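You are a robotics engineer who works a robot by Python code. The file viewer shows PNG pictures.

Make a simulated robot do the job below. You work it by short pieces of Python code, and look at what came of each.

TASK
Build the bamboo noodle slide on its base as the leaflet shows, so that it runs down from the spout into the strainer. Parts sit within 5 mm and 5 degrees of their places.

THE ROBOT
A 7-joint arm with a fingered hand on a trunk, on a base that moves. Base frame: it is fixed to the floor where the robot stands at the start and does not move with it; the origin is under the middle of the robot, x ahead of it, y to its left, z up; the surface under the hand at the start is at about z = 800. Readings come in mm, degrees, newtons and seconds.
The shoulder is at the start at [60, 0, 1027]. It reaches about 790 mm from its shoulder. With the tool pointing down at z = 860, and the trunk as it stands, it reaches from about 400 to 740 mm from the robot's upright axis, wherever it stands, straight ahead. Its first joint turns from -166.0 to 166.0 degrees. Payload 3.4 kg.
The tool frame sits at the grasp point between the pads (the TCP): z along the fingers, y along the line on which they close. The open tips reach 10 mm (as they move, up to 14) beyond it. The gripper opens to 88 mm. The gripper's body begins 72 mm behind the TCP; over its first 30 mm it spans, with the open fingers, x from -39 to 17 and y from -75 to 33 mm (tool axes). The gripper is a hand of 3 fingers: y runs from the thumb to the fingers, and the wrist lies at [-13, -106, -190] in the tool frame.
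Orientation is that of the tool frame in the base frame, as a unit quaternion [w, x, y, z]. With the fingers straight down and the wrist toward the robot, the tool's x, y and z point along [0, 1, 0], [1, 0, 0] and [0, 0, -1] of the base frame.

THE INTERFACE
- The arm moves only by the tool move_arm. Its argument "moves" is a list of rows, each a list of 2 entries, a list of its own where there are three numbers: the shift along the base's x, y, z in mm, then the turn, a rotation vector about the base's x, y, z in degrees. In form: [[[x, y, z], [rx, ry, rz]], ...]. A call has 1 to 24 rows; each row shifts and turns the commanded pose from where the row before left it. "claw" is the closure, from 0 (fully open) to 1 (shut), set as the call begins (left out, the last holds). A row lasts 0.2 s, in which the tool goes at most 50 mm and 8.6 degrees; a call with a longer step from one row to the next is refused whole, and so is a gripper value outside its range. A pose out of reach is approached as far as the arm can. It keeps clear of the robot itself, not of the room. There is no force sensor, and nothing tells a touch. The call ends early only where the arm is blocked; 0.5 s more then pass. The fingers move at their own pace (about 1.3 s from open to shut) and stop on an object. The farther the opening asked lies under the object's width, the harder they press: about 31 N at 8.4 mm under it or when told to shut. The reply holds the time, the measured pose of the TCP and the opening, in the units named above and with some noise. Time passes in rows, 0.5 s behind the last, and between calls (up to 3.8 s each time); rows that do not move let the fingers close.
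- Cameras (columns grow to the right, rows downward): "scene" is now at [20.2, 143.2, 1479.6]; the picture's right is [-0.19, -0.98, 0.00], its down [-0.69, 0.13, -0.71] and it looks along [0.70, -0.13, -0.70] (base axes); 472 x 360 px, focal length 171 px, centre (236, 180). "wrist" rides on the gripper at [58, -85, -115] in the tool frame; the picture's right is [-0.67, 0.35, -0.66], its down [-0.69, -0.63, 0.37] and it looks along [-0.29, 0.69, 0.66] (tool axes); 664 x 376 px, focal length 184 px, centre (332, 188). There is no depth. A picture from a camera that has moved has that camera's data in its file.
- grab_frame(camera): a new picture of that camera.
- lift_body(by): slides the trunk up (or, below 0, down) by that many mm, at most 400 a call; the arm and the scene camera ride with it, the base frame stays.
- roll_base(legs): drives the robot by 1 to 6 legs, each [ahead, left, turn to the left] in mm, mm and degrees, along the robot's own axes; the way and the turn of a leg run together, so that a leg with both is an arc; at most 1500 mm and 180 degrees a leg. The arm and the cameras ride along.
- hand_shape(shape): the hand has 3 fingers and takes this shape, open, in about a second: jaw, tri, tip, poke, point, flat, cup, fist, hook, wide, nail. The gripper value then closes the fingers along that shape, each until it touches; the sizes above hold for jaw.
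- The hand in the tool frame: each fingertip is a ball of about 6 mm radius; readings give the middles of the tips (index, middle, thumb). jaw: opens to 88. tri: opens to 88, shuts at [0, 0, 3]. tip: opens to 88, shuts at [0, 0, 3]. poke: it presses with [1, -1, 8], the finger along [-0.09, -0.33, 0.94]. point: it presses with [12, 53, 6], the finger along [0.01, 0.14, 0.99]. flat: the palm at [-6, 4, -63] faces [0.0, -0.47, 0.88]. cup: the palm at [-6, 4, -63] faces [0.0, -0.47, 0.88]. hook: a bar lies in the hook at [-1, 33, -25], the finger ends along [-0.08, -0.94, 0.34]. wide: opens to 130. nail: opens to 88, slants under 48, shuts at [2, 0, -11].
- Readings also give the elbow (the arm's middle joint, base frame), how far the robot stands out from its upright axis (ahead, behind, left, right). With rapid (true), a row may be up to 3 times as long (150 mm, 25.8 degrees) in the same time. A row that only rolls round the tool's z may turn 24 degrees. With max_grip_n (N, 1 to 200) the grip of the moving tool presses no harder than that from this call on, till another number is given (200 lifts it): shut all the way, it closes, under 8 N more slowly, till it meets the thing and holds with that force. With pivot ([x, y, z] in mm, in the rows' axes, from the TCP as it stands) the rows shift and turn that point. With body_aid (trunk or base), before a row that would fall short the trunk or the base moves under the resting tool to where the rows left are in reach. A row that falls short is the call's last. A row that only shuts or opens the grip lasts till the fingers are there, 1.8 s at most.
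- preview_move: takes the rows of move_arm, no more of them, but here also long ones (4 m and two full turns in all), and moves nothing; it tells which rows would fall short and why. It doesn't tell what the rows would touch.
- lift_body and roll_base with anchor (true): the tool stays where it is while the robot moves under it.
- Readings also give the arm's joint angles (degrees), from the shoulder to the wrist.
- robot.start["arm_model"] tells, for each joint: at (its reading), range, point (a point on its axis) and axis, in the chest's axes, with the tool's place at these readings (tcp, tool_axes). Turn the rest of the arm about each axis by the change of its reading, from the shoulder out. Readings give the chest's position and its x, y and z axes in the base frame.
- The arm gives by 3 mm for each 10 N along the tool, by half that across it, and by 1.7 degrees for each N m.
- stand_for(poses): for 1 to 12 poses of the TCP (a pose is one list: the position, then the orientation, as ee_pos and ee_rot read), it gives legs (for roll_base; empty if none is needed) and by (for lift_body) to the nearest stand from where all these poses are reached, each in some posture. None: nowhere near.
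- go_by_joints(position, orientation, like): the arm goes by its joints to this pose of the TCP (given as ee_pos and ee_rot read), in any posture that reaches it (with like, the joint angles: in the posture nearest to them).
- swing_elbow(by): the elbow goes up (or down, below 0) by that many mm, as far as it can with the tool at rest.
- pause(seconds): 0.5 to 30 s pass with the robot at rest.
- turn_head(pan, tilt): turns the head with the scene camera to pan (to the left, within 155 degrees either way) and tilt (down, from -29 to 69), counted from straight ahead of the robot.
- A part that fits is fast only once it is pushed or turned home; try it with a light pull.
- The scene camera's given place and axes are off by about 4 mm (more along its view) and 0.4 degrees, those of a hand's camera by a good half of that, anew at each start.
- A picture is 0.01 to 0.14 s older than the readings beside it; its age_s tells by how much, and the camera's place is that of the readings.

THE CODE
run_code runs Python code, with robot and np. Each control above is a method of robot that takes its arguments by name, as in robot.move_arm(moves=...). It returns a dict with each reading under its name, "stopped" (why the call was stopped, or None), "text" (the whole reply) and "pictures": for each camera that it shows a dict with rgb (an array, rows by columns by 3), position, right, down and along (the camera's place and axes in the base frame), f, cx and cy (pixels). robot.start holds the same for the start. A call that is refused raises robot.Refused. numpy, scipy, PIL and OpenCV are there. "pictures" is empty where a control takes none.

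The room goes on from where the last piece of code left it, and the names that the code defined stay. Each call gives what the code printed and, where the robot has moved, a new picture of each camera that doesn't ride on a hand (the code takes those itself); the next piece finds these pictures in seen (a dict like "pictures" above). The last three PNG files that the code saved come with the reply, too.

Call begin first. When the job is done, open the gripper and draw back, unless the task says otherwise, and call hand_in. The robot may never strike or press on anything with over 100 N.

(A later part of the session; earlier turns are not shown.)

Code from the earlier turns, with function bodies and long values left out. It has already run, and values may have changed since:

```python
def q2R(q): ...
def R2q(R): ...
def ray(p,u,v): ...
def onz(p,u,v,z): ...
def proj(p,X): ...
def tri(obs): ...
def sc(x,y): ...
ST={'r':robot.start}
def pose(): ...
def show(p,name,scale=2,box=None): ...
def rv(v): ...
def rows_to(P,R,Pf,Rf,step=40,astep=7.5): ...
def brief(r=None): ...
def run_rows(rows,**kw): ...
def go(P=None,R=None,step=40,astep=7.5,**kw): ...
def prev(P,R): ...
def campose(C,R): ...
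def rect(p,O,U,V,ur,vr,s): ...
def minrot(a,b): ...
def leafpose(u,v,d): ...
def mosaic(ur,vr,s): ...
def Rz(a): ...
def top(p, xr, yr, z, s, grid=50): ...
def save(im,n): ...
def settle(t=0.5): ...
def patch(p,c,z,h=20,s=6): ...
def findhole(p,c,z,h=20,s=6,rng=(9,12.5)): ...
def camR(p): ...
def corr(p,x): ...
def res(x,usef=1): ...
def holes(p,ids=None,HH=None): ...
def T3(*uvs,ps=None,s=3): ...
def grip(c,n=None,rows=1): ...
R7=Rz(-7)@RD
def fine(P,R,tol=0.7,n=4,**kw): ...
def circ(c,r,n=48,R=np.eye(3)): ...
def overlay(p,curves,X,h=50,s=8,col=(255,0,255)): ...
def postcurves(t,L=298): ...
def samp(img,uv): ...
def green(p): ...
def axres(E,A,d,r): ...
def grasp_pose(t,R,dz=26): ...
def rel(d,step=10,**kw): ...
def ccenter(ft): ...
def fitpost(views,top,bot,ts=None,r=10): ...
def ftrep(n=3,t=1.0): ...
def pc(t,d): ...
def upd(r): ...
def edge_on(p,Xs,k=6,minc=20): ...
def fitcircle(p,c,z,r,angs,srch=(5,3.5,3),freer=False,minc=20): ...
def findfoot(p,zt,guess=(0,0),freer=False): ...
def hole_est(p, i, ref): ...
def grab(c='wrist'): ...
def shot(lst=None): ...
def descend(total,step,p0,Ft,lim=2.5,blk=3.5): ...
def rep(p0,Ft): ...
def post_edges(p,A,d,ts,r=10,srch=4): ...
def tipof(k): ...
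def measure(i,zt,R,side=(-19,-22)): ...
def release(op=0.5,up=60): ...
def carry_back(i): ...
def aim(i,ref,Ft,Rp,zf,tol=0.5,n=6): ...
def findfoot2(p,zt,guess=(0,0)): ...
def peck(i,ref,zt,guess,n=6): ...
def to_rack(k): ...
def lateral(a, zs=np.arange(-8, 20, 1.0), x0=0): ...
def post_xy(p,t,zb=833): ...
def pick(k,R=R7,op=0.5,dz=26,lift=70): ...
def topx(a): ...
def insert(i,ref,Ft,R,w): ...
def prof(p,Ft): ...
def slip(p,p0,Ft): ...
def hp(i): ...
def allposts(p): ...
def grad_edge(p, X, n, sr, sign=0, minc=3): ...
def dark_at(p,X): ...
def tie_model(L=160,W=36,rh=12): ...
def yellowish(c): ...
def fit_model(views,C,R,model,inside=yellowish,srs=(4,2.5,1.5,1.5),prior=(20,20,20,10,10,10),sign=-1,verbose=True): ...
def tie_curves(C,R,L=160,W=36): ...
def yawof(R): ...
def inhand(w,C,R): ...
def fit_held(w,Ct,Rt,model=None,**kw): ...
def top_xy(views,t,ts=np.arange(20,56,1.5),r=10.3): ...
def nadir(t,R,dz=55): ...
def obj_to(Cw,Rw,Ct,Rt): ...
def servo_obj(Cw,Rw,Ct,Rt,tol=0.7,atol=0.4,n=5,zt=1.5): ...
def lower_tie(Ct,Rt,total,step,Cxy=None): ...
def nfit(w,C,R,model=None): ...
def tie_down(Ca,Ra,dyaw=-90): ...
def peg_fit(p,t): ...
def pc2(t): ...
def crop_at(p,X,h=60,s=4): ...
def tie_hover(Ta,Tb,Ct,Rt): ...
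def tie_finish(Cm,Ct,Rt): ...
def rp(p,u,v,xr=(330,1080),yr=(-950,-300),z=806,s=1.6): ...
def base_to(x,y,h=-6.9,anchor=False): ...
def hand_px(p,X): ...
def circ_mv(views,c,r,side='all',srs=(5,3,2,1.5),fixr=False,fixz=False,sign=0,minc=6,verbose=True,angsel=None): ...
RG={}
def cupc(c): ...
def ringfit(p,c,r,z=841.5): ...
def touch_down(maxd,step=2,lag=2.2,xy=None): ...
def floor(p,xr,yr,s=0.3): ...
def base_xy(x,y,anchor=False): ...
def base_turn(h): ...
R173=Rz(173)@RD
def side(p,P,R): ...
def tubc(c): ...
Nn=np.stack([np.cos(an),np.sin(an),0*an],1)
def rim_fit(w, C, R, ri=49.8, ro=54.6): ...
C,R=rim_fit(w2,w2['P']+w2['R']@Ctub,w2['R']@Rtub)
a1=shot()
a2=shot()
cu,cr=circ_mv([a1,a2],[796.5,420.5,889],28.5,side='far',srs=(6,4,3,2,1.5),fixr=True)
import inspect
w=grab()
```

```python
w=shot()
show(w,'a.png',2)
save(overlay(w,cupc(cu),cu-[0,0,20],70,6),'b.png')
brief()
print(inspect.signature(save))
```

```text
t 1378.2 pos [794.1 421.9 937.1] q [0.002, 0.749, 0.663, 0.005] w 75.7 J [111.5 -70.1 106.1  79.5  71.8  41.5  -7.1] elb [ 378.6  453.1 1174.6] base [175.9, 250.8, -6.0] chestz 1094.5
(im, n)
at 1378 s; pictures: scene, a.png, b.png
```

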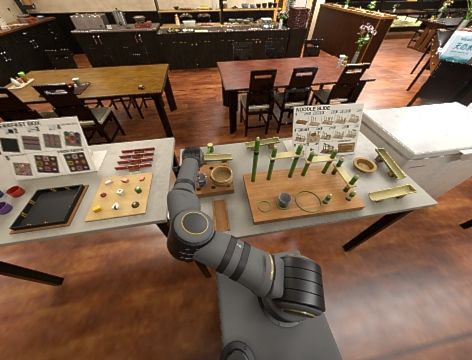

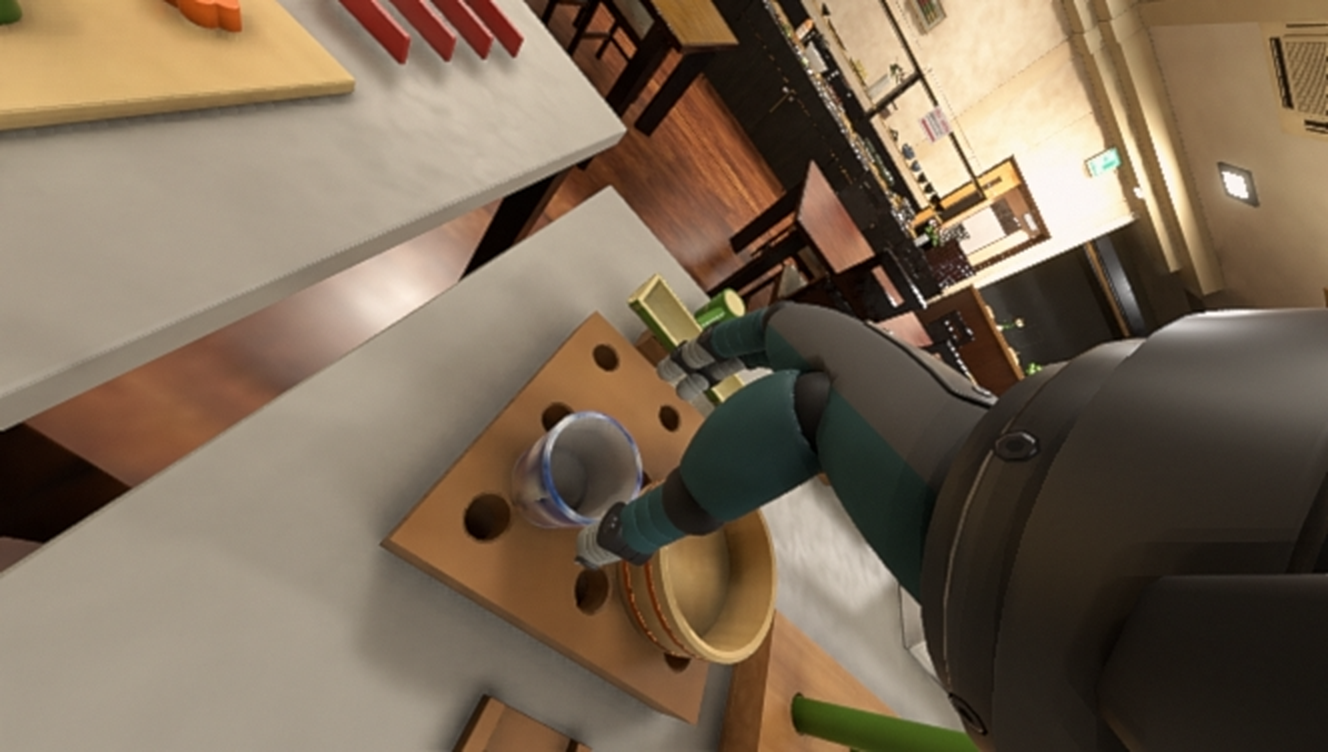

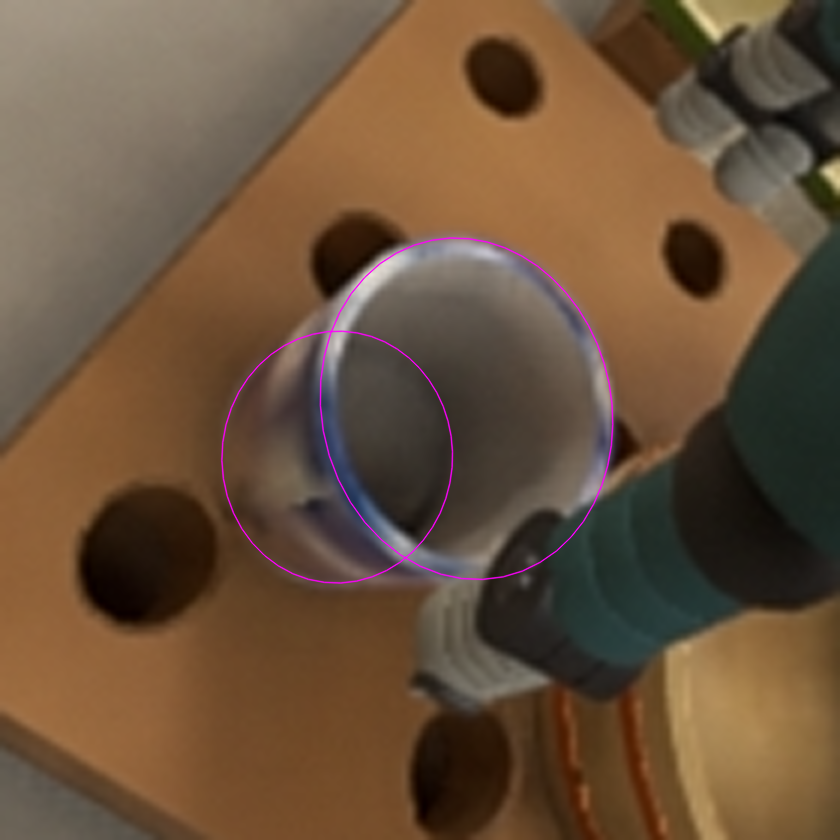

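```python
cu=np.array([798.4,416.2,889.2])
go(cu+[0,0,20],R7,step=15); print(fine(cu+[0,0,20],R7))
go(cu+[0,0,-11],R7,step=10); print(fine(cu+[0,0,-11],R7))
grip(0.32); r=grip(0.465,rows=2); print(r['grip_width'])
rel([0,0,10],5); rel([0,0,40],15)
w=shot(); brief()
c=w['P']+w['R']@np.array([0,0,-11.])
save(overlay(w,cupc(c),c-[0,0,20],70,6),'b.png')
```

```text
[0.6 0.  0.2]
go err [-3.5  1.9  1.3] 0.1
[-0.2  0.3  0.2]
49.5
t 1390.9 pos [797.9 415.7 927.1] q [0.001, 0.751, 0.661, -0.001] w 48.4 J [113.8 -68.9 109.8  78.7  68.6  39.2  -6.3] elb [ 384.6  441.1 1178.6] base [175.9, 250.8, -6.0] chestz 1094.1
at 1391 s; pictures: scene, b.png
```

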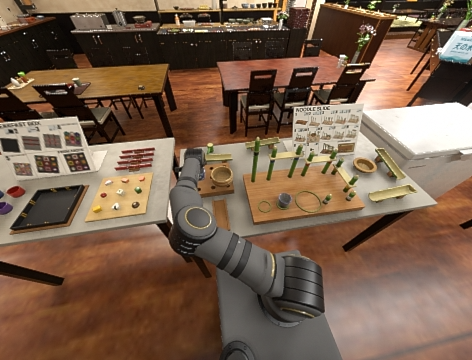

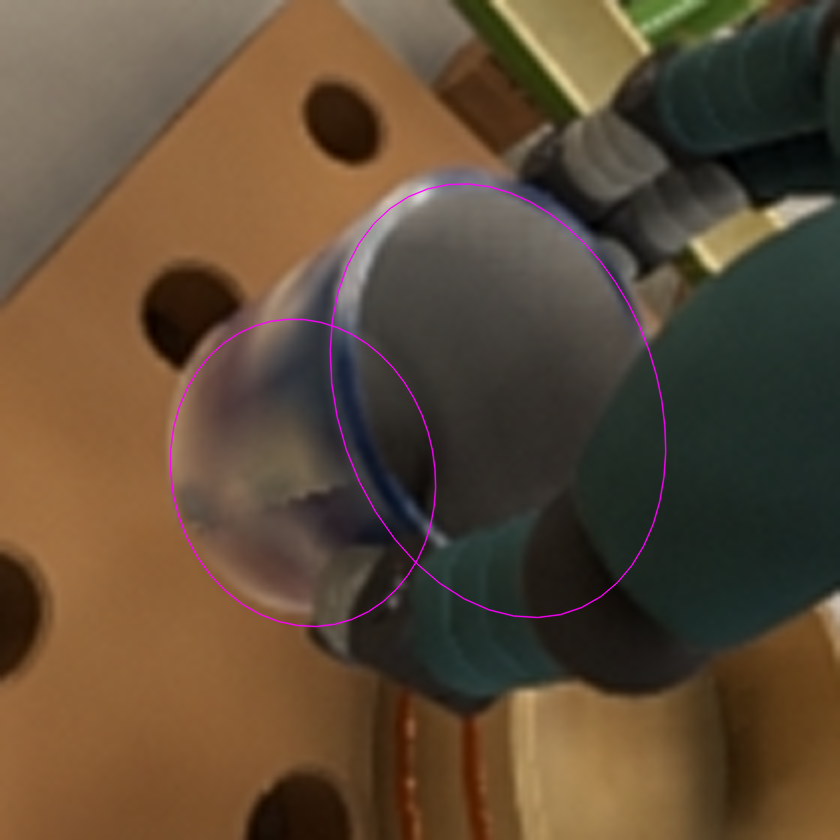

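```python
print(RG)
s1=np.array([582.5,153.6,841.5])
go([798,416,975],R7,step=20)
go([650,330,975],R7,step=25)
print(prev([582.5,153.6,880],R7))
print(prev([620,120,950],R7))
```

```text
{'s1': (array([583.1, 153.6, 841.2]), np.float64(31.012278788080167)), 's2': (array([571.1,  65.6, 839.7]), np.float64(31.57583735786661)), 'big': (array([551.8, -59.6, 840.9]), np.float64(61.91304922780326))}
go err [0.6 0.4 3.2] 0.3
every row is in reach
fingertips at the last pose, as now bent (base frame): [[615.0, 157.0, 875.0], [612.0, 143.0, 876.0], [552.0, 159.0, 876.0]]
every row is in reach
fingertips at the last pose, as now bent (base frame): [[652.0, 123.0, 945.0], [650.0, 110.0, 946.0], [589.0, 125.0, 946.0]]
at 1395 s; pictures: scene
```

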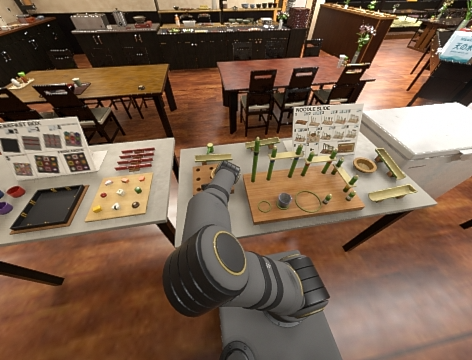

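```python
go([600,200,965],R7,step=25)
go([625,115,950],R7,step=20)
w=shot(); brief()
s1=ringfit(w,s1,29)
c=w['P']+w['R']@np.array([0,0,-11.])
save(overlay(w,cupc(c)+[circ(s1,26.5),circ(s1,31.5)],s1*0.6+c*0.4,110,4),'b.png')
```

```text
t 1398.7 pos [624.6 114.9 951.2] q [0.0, 0.75, 0.661, -0.001] w 49.1 J [135.3 -22.5 111.4 128.   83.9  29.1 -86.4] elb [ 342.1  291.4 1330.2] base [175.9, 250.7, -6.0] chestz 1095.3
ring [580.3 153. ] 71 mean -0.13 sd 0.07
at 1399 s; pictures: scene, b.png
```

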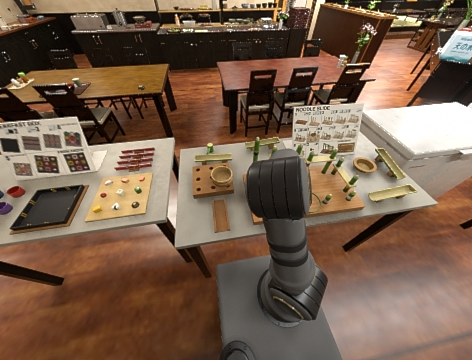

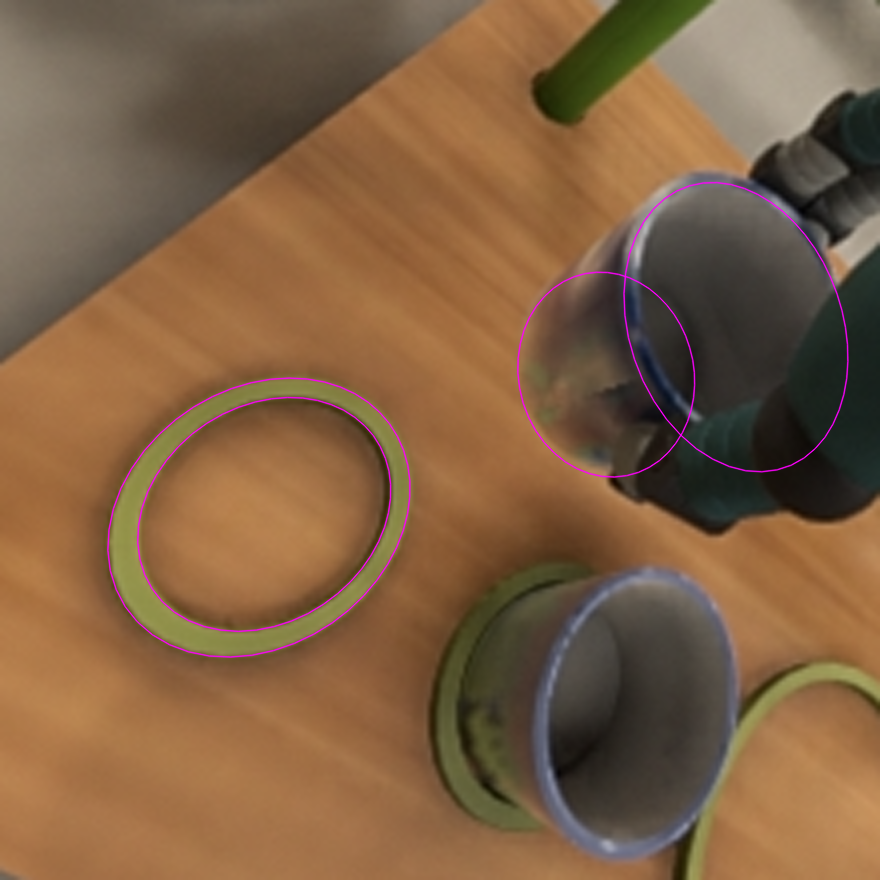

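```python
Ct=np.array([0,0.5,39.5]); 
go([580.3,153,945],R7,step=20)
go([580.3,153,890],R7,step=12)
p=servo_obj(np.r_[s1[:2],847],R7,Ct,np.eye(3),tol=0.7)
w=shot(); brief()
ft=w['P']+w['R']@Ct
s1b=ringfit(w,s1,29)
save(overlay(w,[circ(ft,24.5),circ(s1,26.5),circ(s1,31.5)],s1,50,9),'b.png')
```

```text
servo [ 2.3 -2.1 -4.2] [0.18, -0.35, -0.1]
 servo [-0.5 -0.4 -2. ] [-0.34, -0.14, -0.17]
 servo [-0.2  0.4  0.8] [-0.21, 0.35, 0.36]
t 1405.2 pos [579.2 151.8 884.2] q [0.001, 0.751, 0.66, 0.004] w 49.3 J [ 132.3  -29.5  115.5  141.9  119.7   32.8 -116.1] elb [ 360.5  315.4 1311.3] base [175.9, 250.8, -6.0] chestz 1095.2
ring [581.  152.1] 4 mean -0.00 sd 0.06
at 1405 s; pictures: scene, b.png
```

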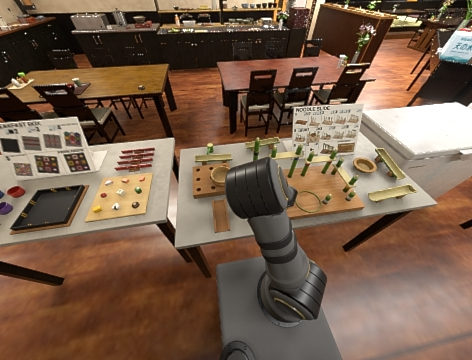

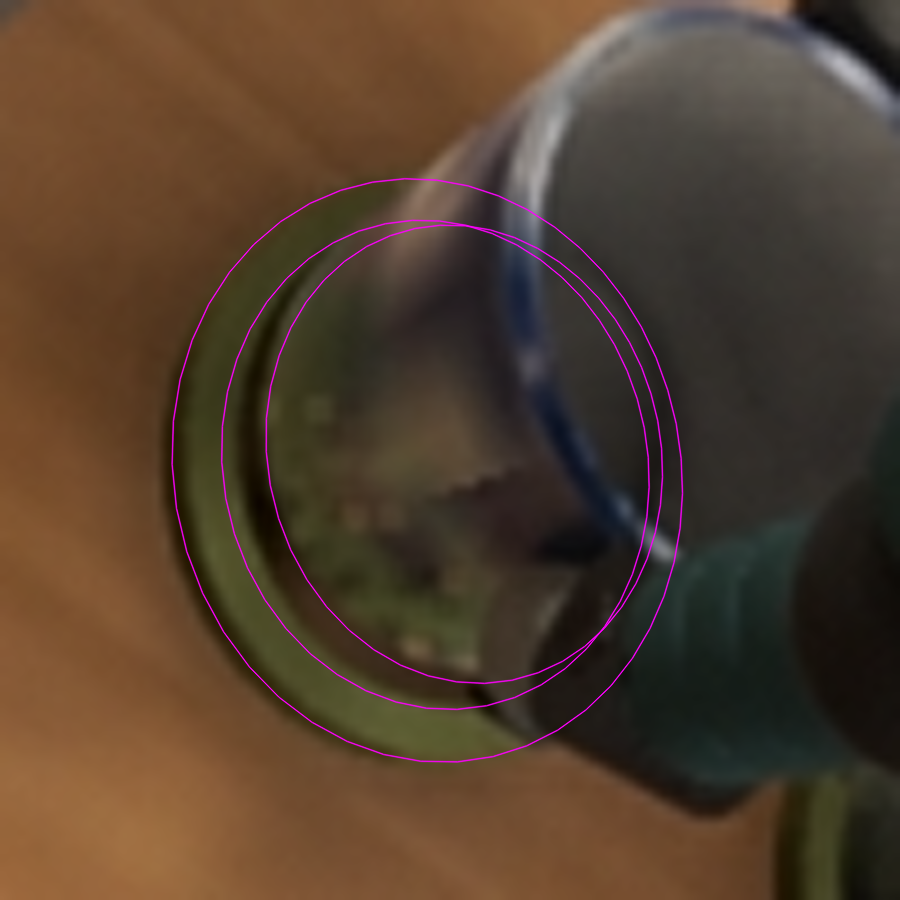

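```python
xy=pose()[0][:2].copy()
print(touch_down(14,2,2.2,xy))
w=shot(); brief(); ft=w['P']+w['R']@Ct; print(ft)
save(overlay(w,[circ(ft,24.5),circ(s1,26.5),circ(s1,31.5)],s1,50,9),'b.png')
```

```text
cmd 2 [580.0, 152.4, 883.5] lag 1.3
cmd 4 [579.6, 152.7, 881.5] lag 1.3
cmd 6 [578.6, 151.7, 879.1] lag 0.9
cmd 8 [580.1, 152.7, 878.8] lag 2.6
True
t 1410.9 pos [579.9 152.9 878.4] q [0.001, 0.751, 0.66, 0.003] w 49.1 J [ 134.   -31.7  117.4  141.7  122.4   34.3 -117.7] elb [ 369.4  322.8 1309.1] base [175.9, 250.7, -6.0] chestz 1095.3
[580.8 153.  837.5]
at 1411 s; pictures: scene, b.png
```

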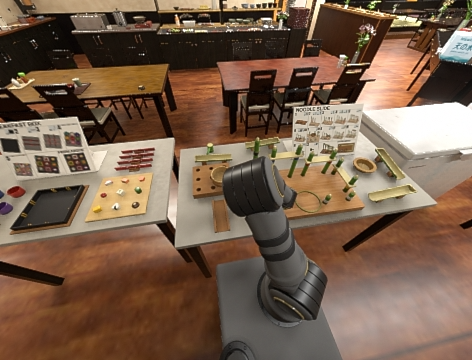

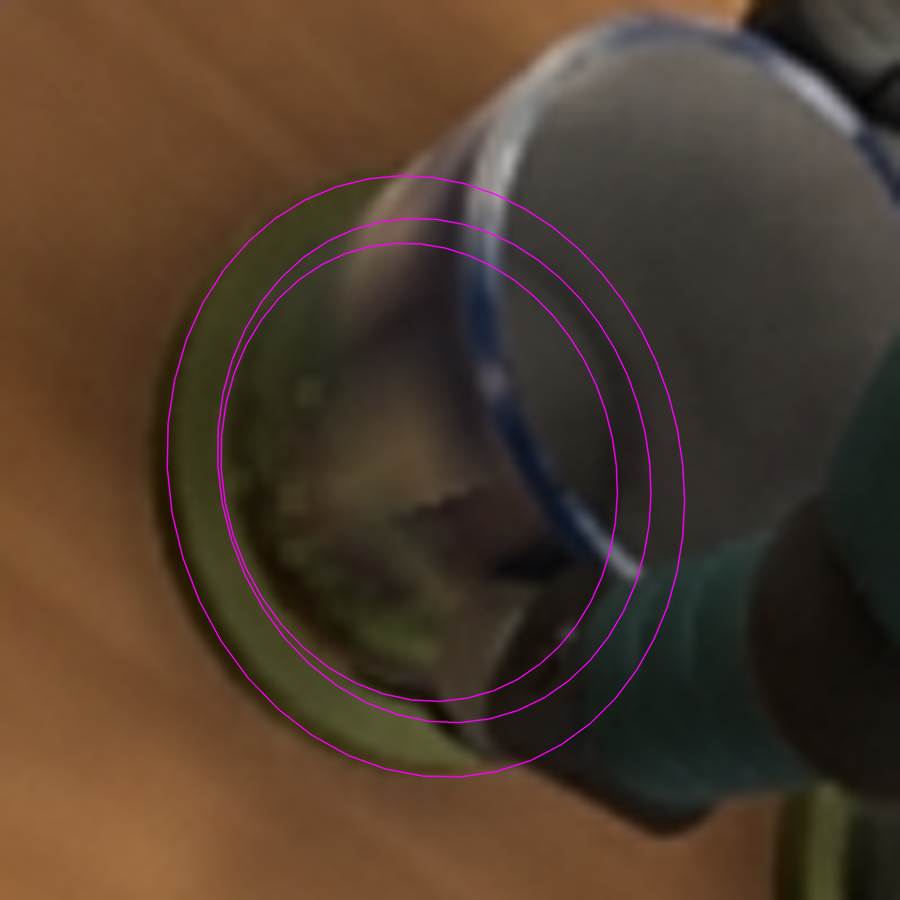

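```python
rel([0,0,-1],1)
grip(0.35); grip(0.15)
rel([0,0,20],5); rel([0,0,40],15)
V=[]; w=shot(V)
go([620,115,945],R7,step=20); w=shot(V)
c,r=circ_mv(V,[580.5,153,888],28.7,side='far',fixr=True)
save(overlay(w,cupc(c)+[circ(s1,31.5)],s1+[0,-30,20],110,4),'b.png')
```

```text
circle [579.5 153.9 891.5] r 28.7 [32, 49] med 0.48
at 1418 s; pictures: scene, b.png
```

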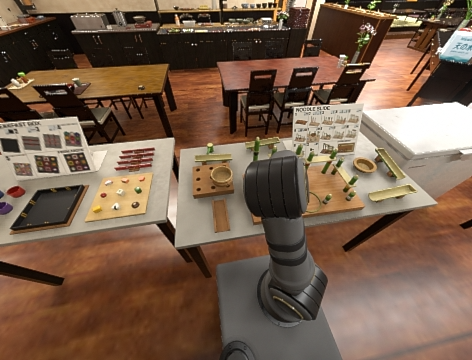

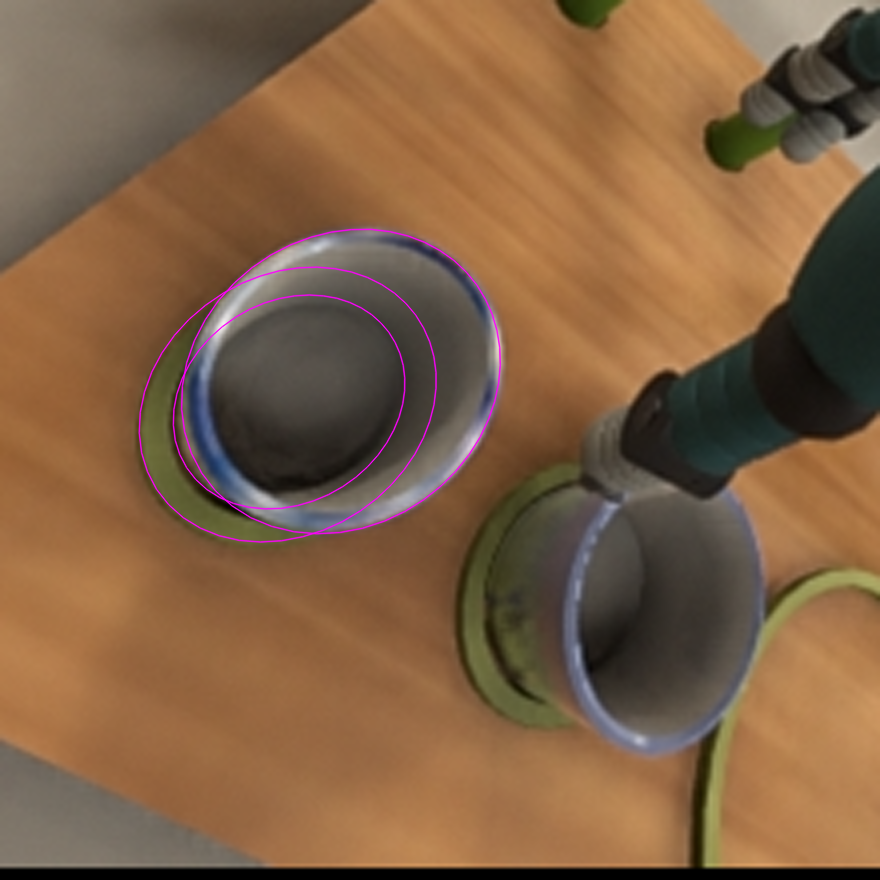

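```python
V=[]
for P in ([620,115,945],[640,60,945],[640,10,935],[590,60,945],[600,130,945],[620,190,935]):
    go(P,R7,step=20); shot(V)
for c0 in ([580.5,153,888],[569,65,888]):
    for k in (dict(fixr=True),dict()):
        c,r=circ_mv(V,c0,28.7,side='far',**k)
ims=[overlay(p,cupc(np.array([580.3,153,888.2]))+cupc(np.array([569.5,65,888.2])),np.array([575,110,865]),110,2) for p in V]
save(np.vstack([np.hstack(ims[:3]),np.hstack(ims[3:])]),'b.png')
```

```text
go err [-0.9 -2.3 -2.4] 0.3
go err [ 2.5  1.8 -0.3] 0.3
circle [581.4 153.3 889.6] r 28.7 [50, 47, 16, 37, 44, 23] med 0.51
circle [581.6 153.3 888.8] r 29.0 [50, 48, 8, 37, 44, 23] med 0.49
circle [569.6  62.6 888.6] r 28.7 [32, 46, 61, 33, 28, 32] med 0.61
circle [569.6  62.4 887.9] r 29.1 [32, 46, 62, 33, 26, 31] med 0.55
at 1428 s; pictures: scene, b.png
```

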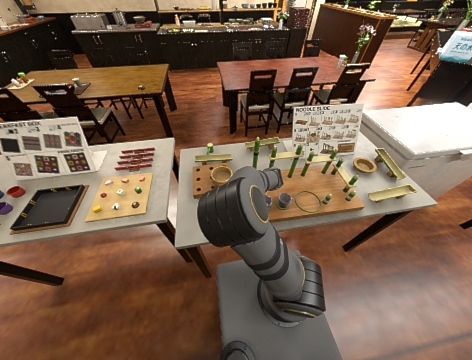

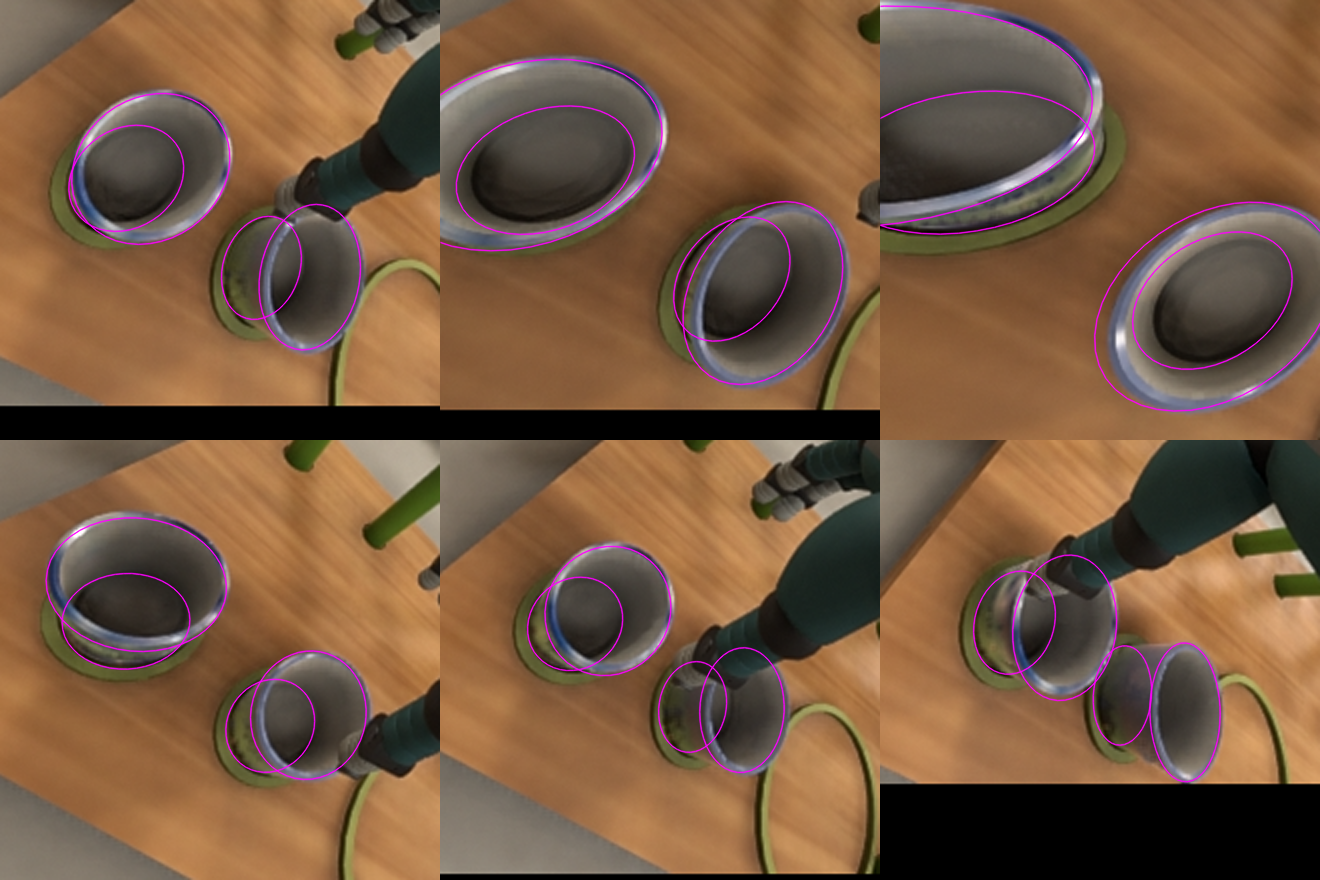

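```python
go([620,200,975],R7,step=25); go([650,320,975],R7,step=30)
V=[]
for P in ([760,320,975],[840,300,965],[850,330,950]):
    go(P,R7,step=25); shot(V)
tb,r=circ_mv(V,[800,306,884],54.6,side='far',fixr=True)
ims=[overlay(p,tubc(tb),tb-[0,0,15],90,2.4 and 2) for p in V]
save(np.hstack(ims),'b.png')
```

```text
circle [800.3 308.5 883.3] r 54.6 [28, 46, 29] med 0.19
at 1436 s; pictures: scene, b.png
```

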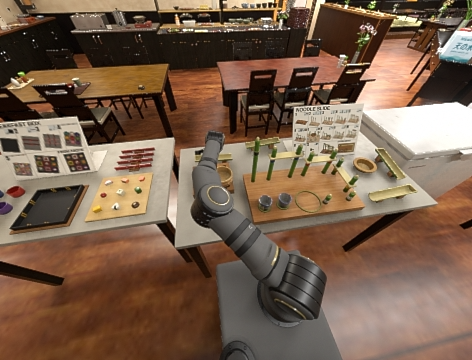

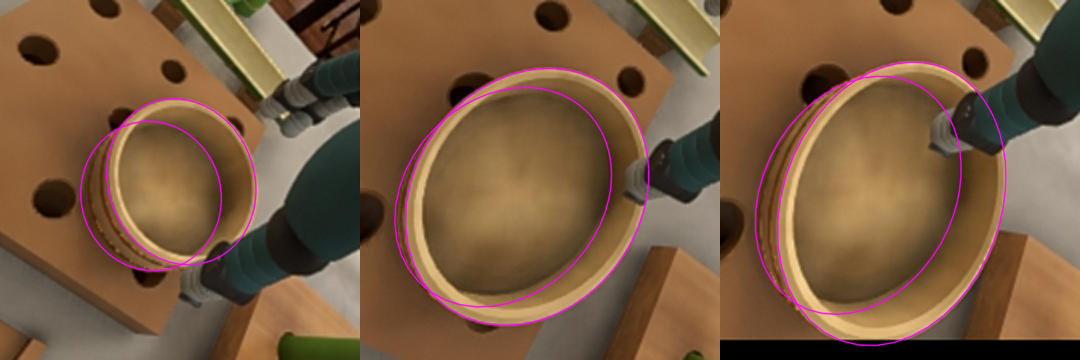

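```python
print(prev([603,-67,876],R7))
G=tb+R7@np.array([0,52,0])+[0,0,-7]
go(G+[0,0,45],R7,step=20,claw=0.68); fine(G+[0,0,25],R7)
go(G,R7,step=6); print(fine(G,R7))
grip(0.88); r=grip(1.0,n=18,rows=3); print(r['grip_width'])
rel([0,0,8],4); rel([0,0,30],8)
w=shot(); brief()
C,Rr=rim_fit(w,w['P']+w['R']@np.array([0,-52,-5.]),np.eye(3))
save(overlay(w,[C+(Rr@(circ(np.zeros(3),54.6)).T).T, C+(Rr@(circ(np.array([0,0,-45.]),52)).T).T],C-[0,0,15],110,4),'b.png')
```

```text
would fall short: row 3 (row 3: joint 1, 2 at its end (1 is at the shoulder); short by 21.0 mm and 0.0 degrees; another posture of the arm reaches the last pose; with body_aid the robot looks for a place from which the rows are in reach)
fingertips at the last pose, as now bent (base frame): [[648.0, -63.0, 872.0], [647.0, -78.0, 872.0], [561.0, -61.0, 873.0]]
[ 0.5 -1.1  0.5]
0.0
t 1449.3 pos [853.  302.3 916. ] q [0.001, 0.748, 0.664, 0.0] w 0.0 J [134.5 -72.  113.4  67.5  76.5  41.  -21. ] elb [ 448.1  384.4 1163.6] base [175.9, 250.8, -6.0] chestz 1095.8
rim [  5.1 -51.7  -2. ] normal(tool) deg [ 1.1 -5.5] world [802.5 315.3 916.7]
at 1449 s; pictures: scene, b.png
```

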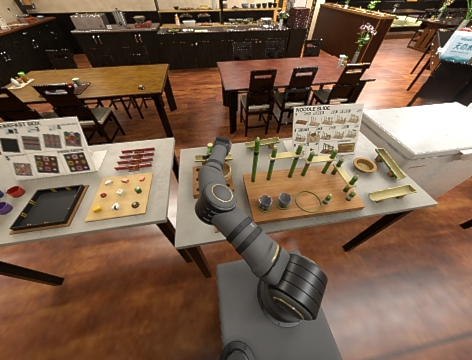

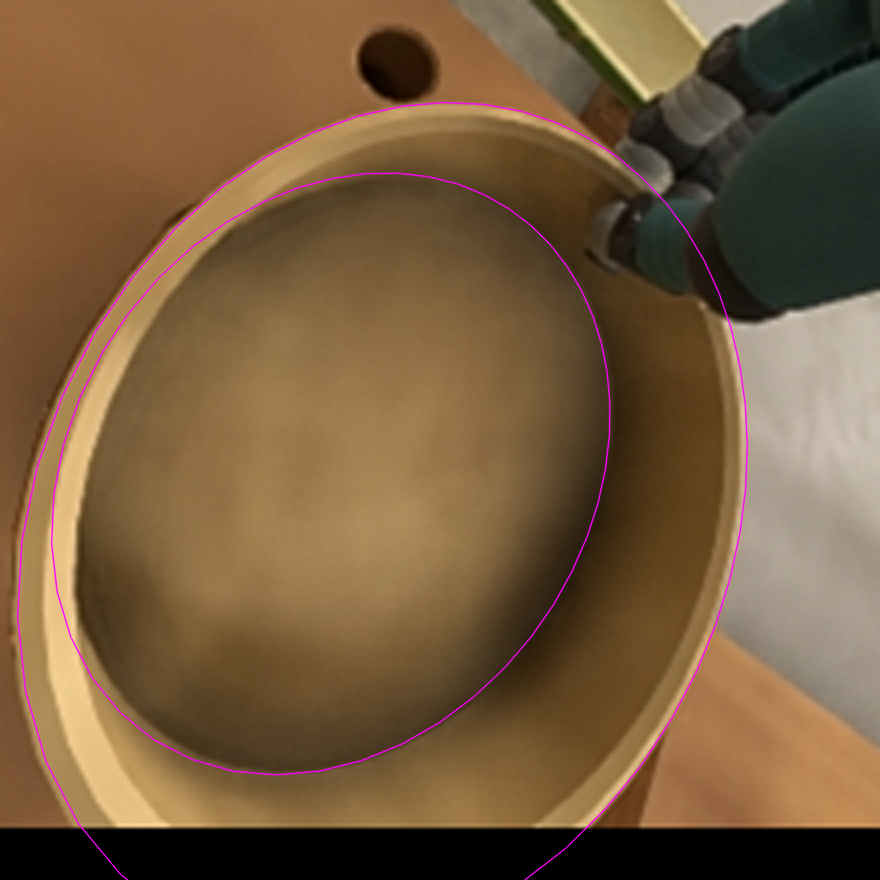

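```python
Ct=w['R'].T@(C-w['P']); Rt=w['R'].T@Rr
go([853,302,990],R7,step=15)
go([650,300,990],R7,step=20)
base_xy(140,0)
brief()
w=shot()
C,Rr=rim_fit(w,w['P']+w['R']@Ct,w['R']@Rt)
show(w,'a.png',2)
print(prev([603,-67,876],R7))
```

```text
base [140.3, 2.7, -6.2] tcp [613.9, 51.3, 987.7] [86.5, -44.4, 88.0, 126.1, 75.1, 34.2, -40.5]
t 1455.9 pos [613.9  51.3 987.7] q [0.0, 0.749, 0.662, 0.0] w 0.0 J [ 86.5 -44.4  88.  126.1  75.1  34.2 -40.5] elb [ 240.8  177.2 1282.5] base [140.3, 2.7, -6.2] chestz 1095.8
rim [  7.3 -48.9  -0.2] normal(tool) deg [ 4.  -2.3] world [567.1  63.4 987.9]
every row is in reach
fingertips at the last pose, as now bent (base frame): [[610.0, -60.0, 873.0], [605.0, -75.0, 873.0], [597.0, -64.0, 874.0]]
at 1456 s; pictures: scene, a.png
```

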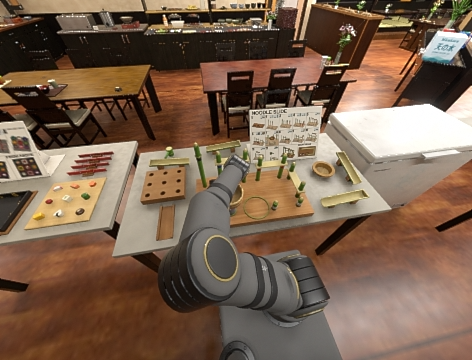

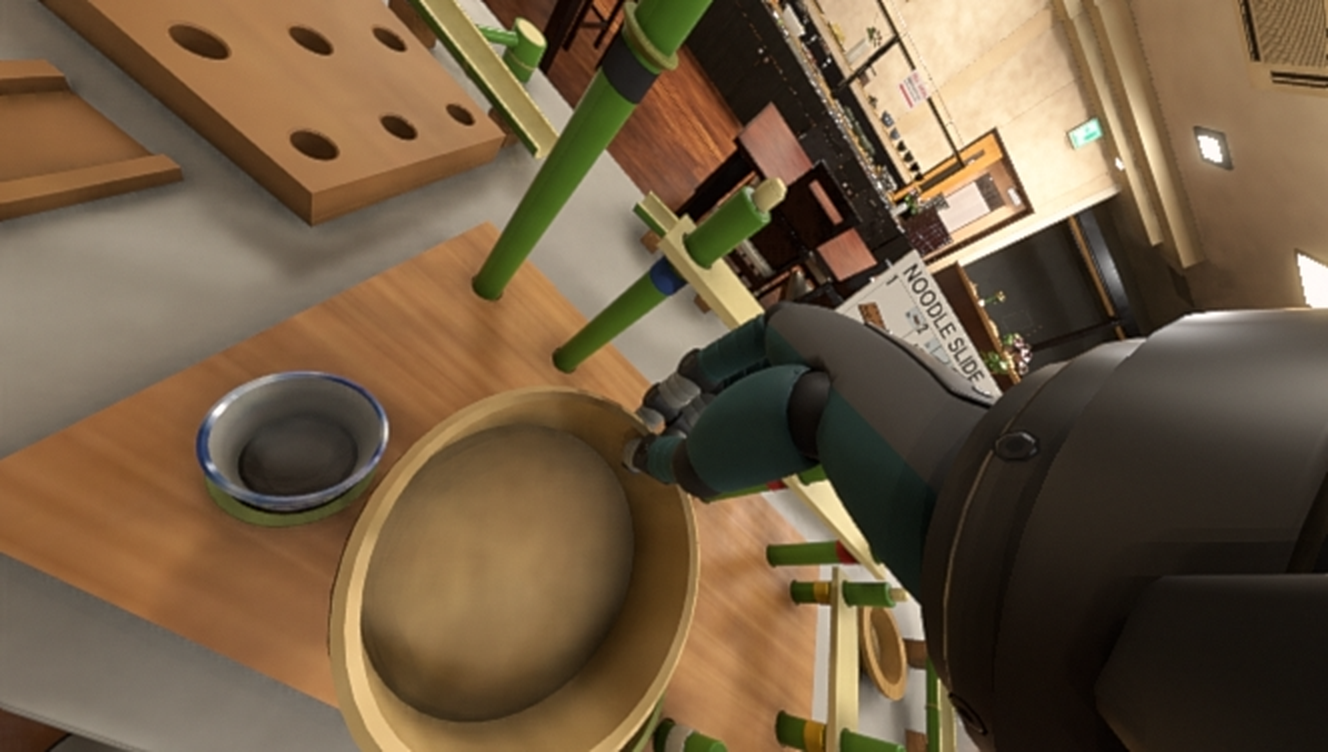

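```python
go([600,-150,985],R7,step=20)
w=shot(); brief()
bg=ringfit(w,[551.5,-60.5],59)
C,Rr=rim_fit(w,w['P']+w['R']@Ct,w['R']@Rt)
def tubm(C,Rr): return [C+(Rr@(circ(np.zeros(3),54.6)).T).T, C+(Rr@(circ(np.zeros(3),49.8)).T).T, C+(Rr@(circ(np.array([0,0,-45.]),52)).T).T]
save(overlay(w,tubm(C,Rr)+[circ(bg,56.5),circ(bg,61.5)],C+[0,40,-30],150,3),'b.png')
```

```text
t 1459.6 pos [ 600.2 -148.9  985.6] q [0.0, 0.749, 0.662, 0.0] w 0.0 J [129.4 -29.7  99.9 122.6  80.   39.6 -78.8] elb [ 318.1   68.2 1319. ] base [140.4, 2.8, -6.2] chestz 1095.7
ring [550.9 -59.8] 47 mean 0.07 sd 0.11
rim [  5.6 -49.1  -0.3] normal(tool) deg [ 2.  -2.1] world [ 552.4 -136.4  985.9]
at 1460 s; pictures: scene, b.png
```

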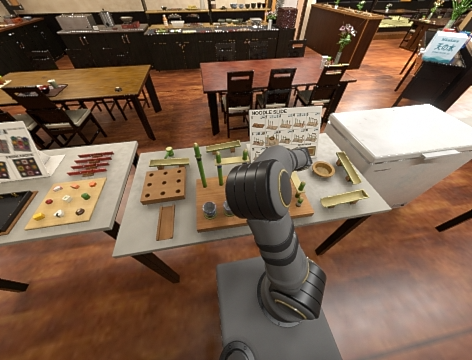

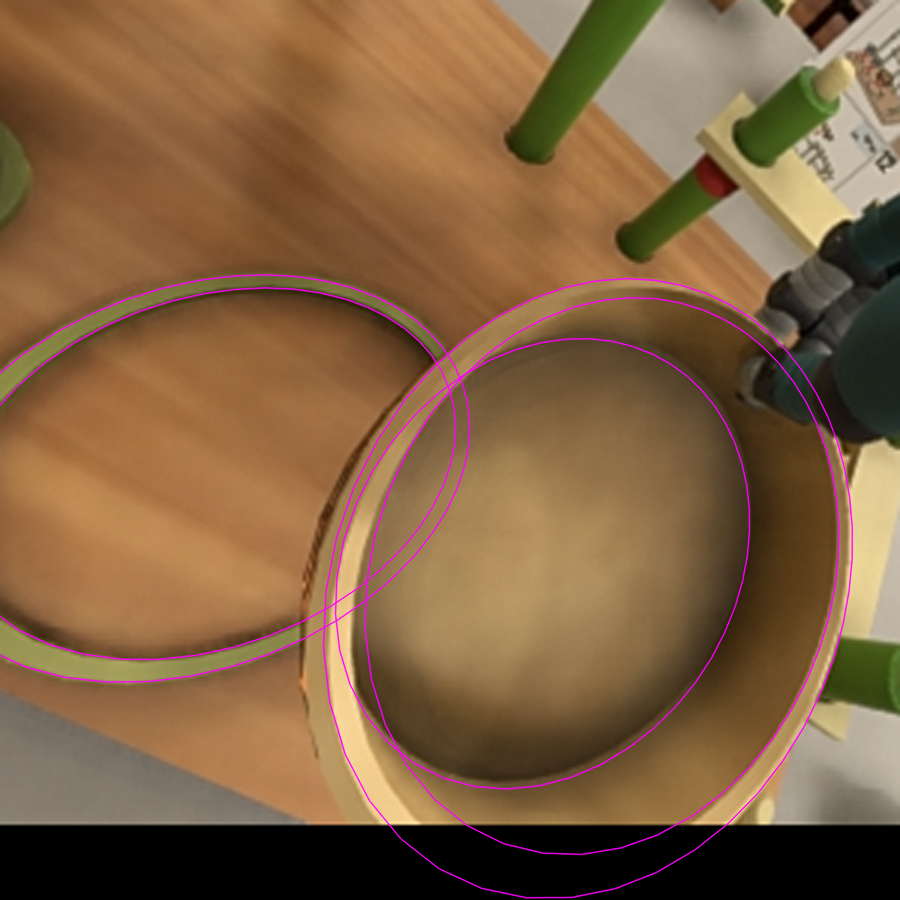

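```python
C=w['P']+w['R']@Ct; Rr=w['R']@Rt
save(overlay(w,tubm(C,Rr),C+[0,0,-15],120,4),'b.png')
```

```text
at 1460 s; pictures: b.png
```

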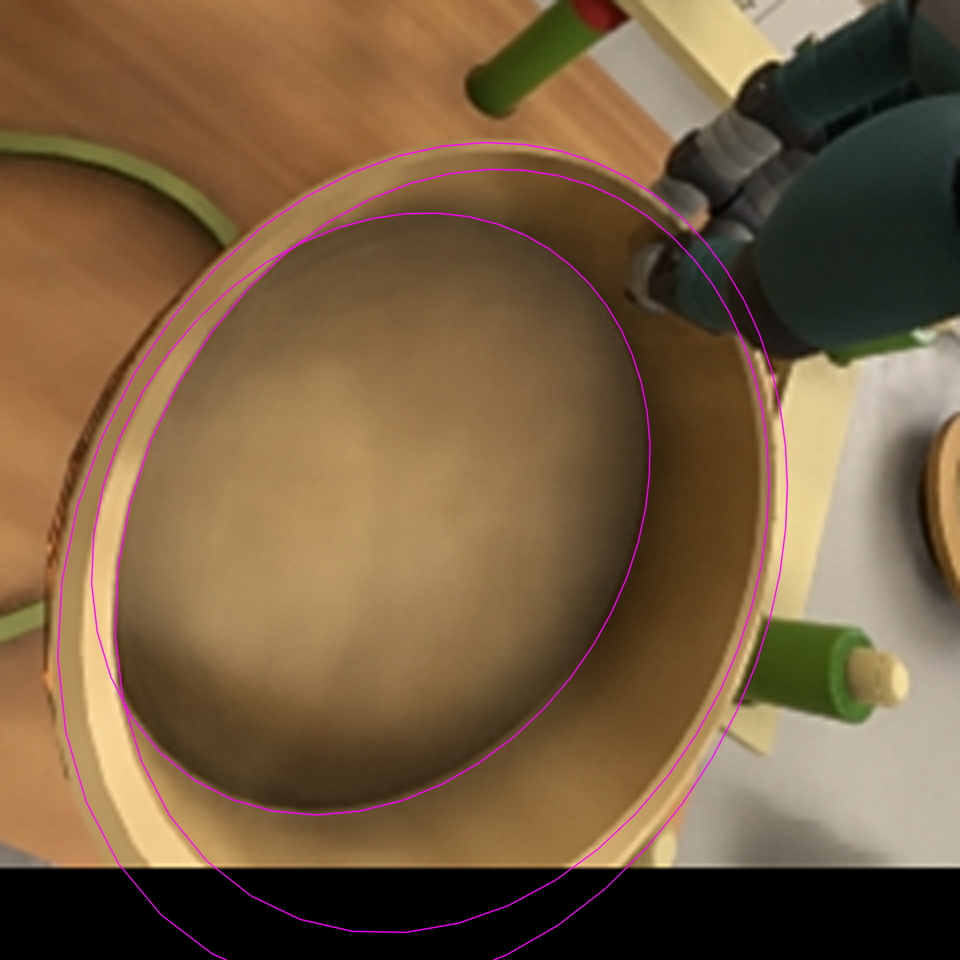

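```python
n=R7@Rt[:,2]
Rl=minrot(n,np.array([0,0,1.]))@R7
print(np.round(Rl@Rt[:,2],3))
Ct=Ct+np.array([0.8,0,0])
Pt=np.r_[bg[:2],985]-Rl@Ct
go(Pt,Rl,step=20)
Pt=np.r_[bg[:2],925]-Rl@Ct
go(Pt,Rl,step=12); fine(Pt,Rl)
w=shot(); brief()
C=w['P']+w['R']@Ct; Rr=w['R']@Rt
save(overlay(w,tubm(C,Rr)+[circ(bg,56.5),circ(bg,61.5)],C+[0,0,-15],120,4),'b.png')
show(w,'a.png',2)
```

```text
[ 0. -0.  1.]
t 1465.4 pos [602.1 -72.  919.3] q [-0.042, 0.749, 0.661, -0.027] w 0.0 J [124.5 -36.7 110.1 126.1  87.5  33.8 -73.9] elb [ 333.5  100.5 1298.4] base [140.4, 2.8, -6.2] chestz 1094.4
at 1465 s; pictures: scene, b.png, a.png
```

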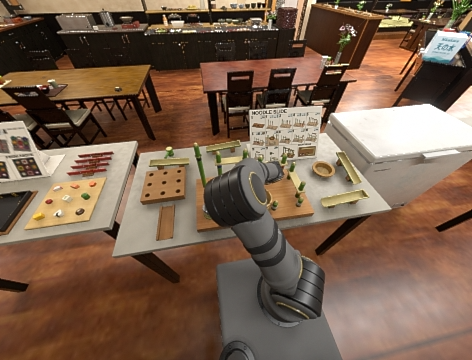

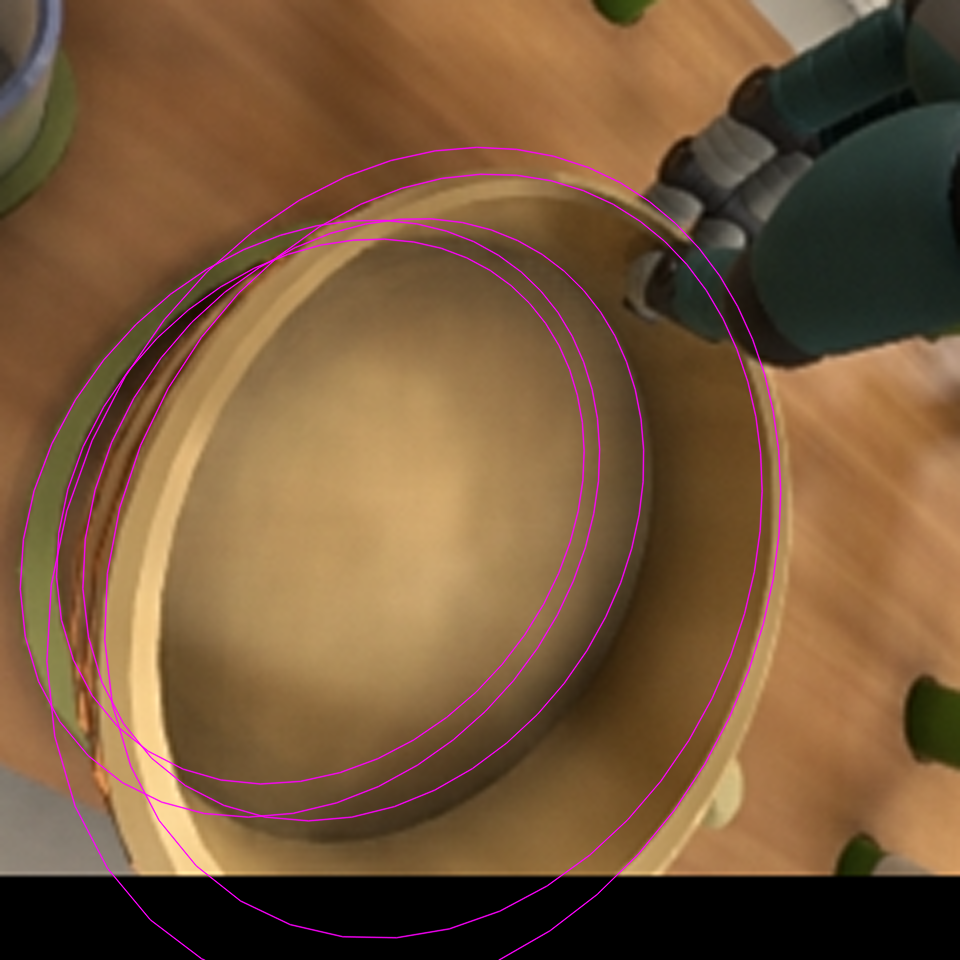

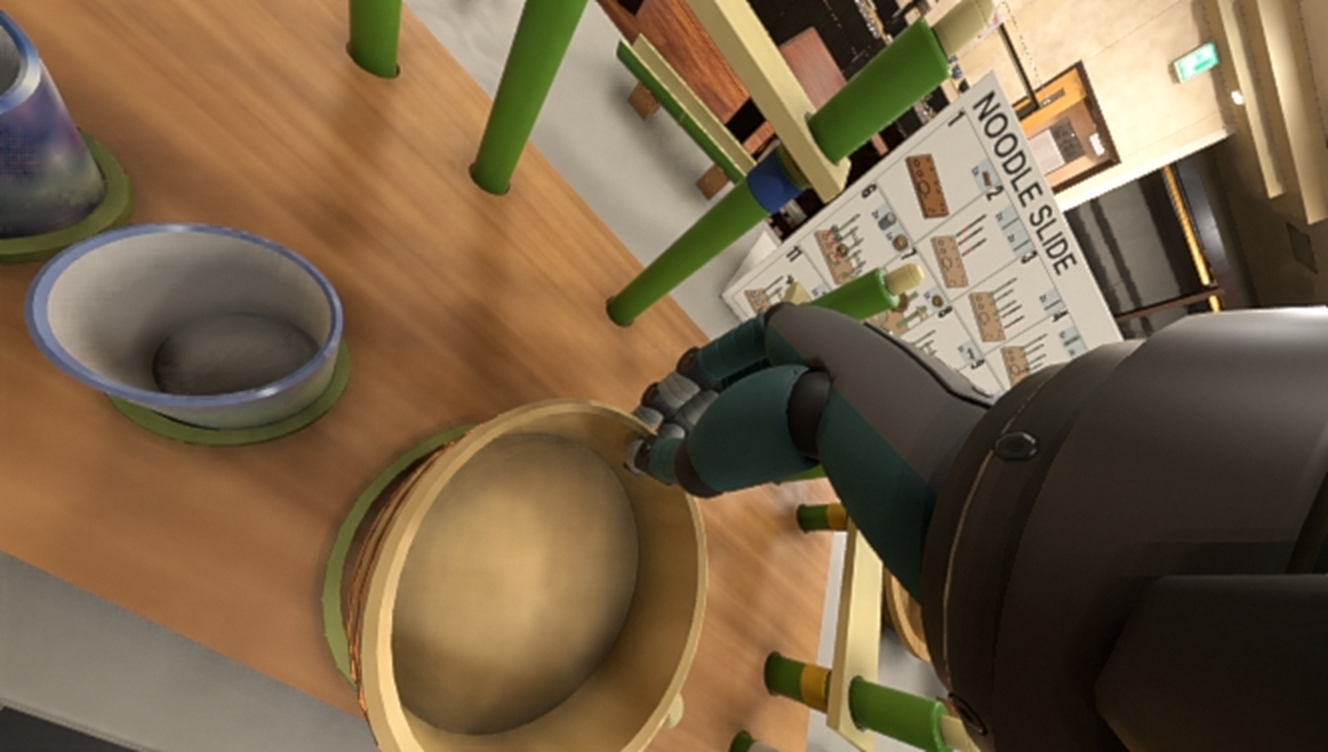

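```python
def tub_fit(w,Ct,Rt,srs=(5,3,2,1.5)):
    C=w['P']+w['R']@Ct; R=w['R']@Rt
    v=R.T@(w['position']-C); near=(Nn@np.r_[v[:2],0]-49.8)>-25
    # inner edge (bright rim -> darker inside) all round, plus outer edge on the far side
    M=np.r_[Nn*49.8,Nn[~near]*54.6]; N=np.r_[-Nn,Nn[~near]]
    inside=lambda c:(c[...,0]>110)&(c[...,2]<0.72*c[...,0])
    C,R=fit_model([w],C,R,(M,N),inside=inside,srs=srs,prior=(20,20,20,20,20,0.01),verbose=True)
    print('rim',w['R'].T@(C-w['P']),'normal world deg',np.degrees(R[:2,2]),'world',C); return C,R
C,Rr=tub_fit(w,Ct+[-6,0,0],Rt)
save(overlay(w,tubm(C,Rr)[:2],C+[0,0,-15],120,4),'b.png')
```

```text
fit [550.9 -64.7 926.1] rot [ 3.6  1.2 -0.2] n [79] med res 0.12
rim [ -0.6 -51.9  -3. ] normal world deg [ 1.1 -3.6] world [550.9 -64.7 926.1]
at 1465 s; pictures: b.png
```

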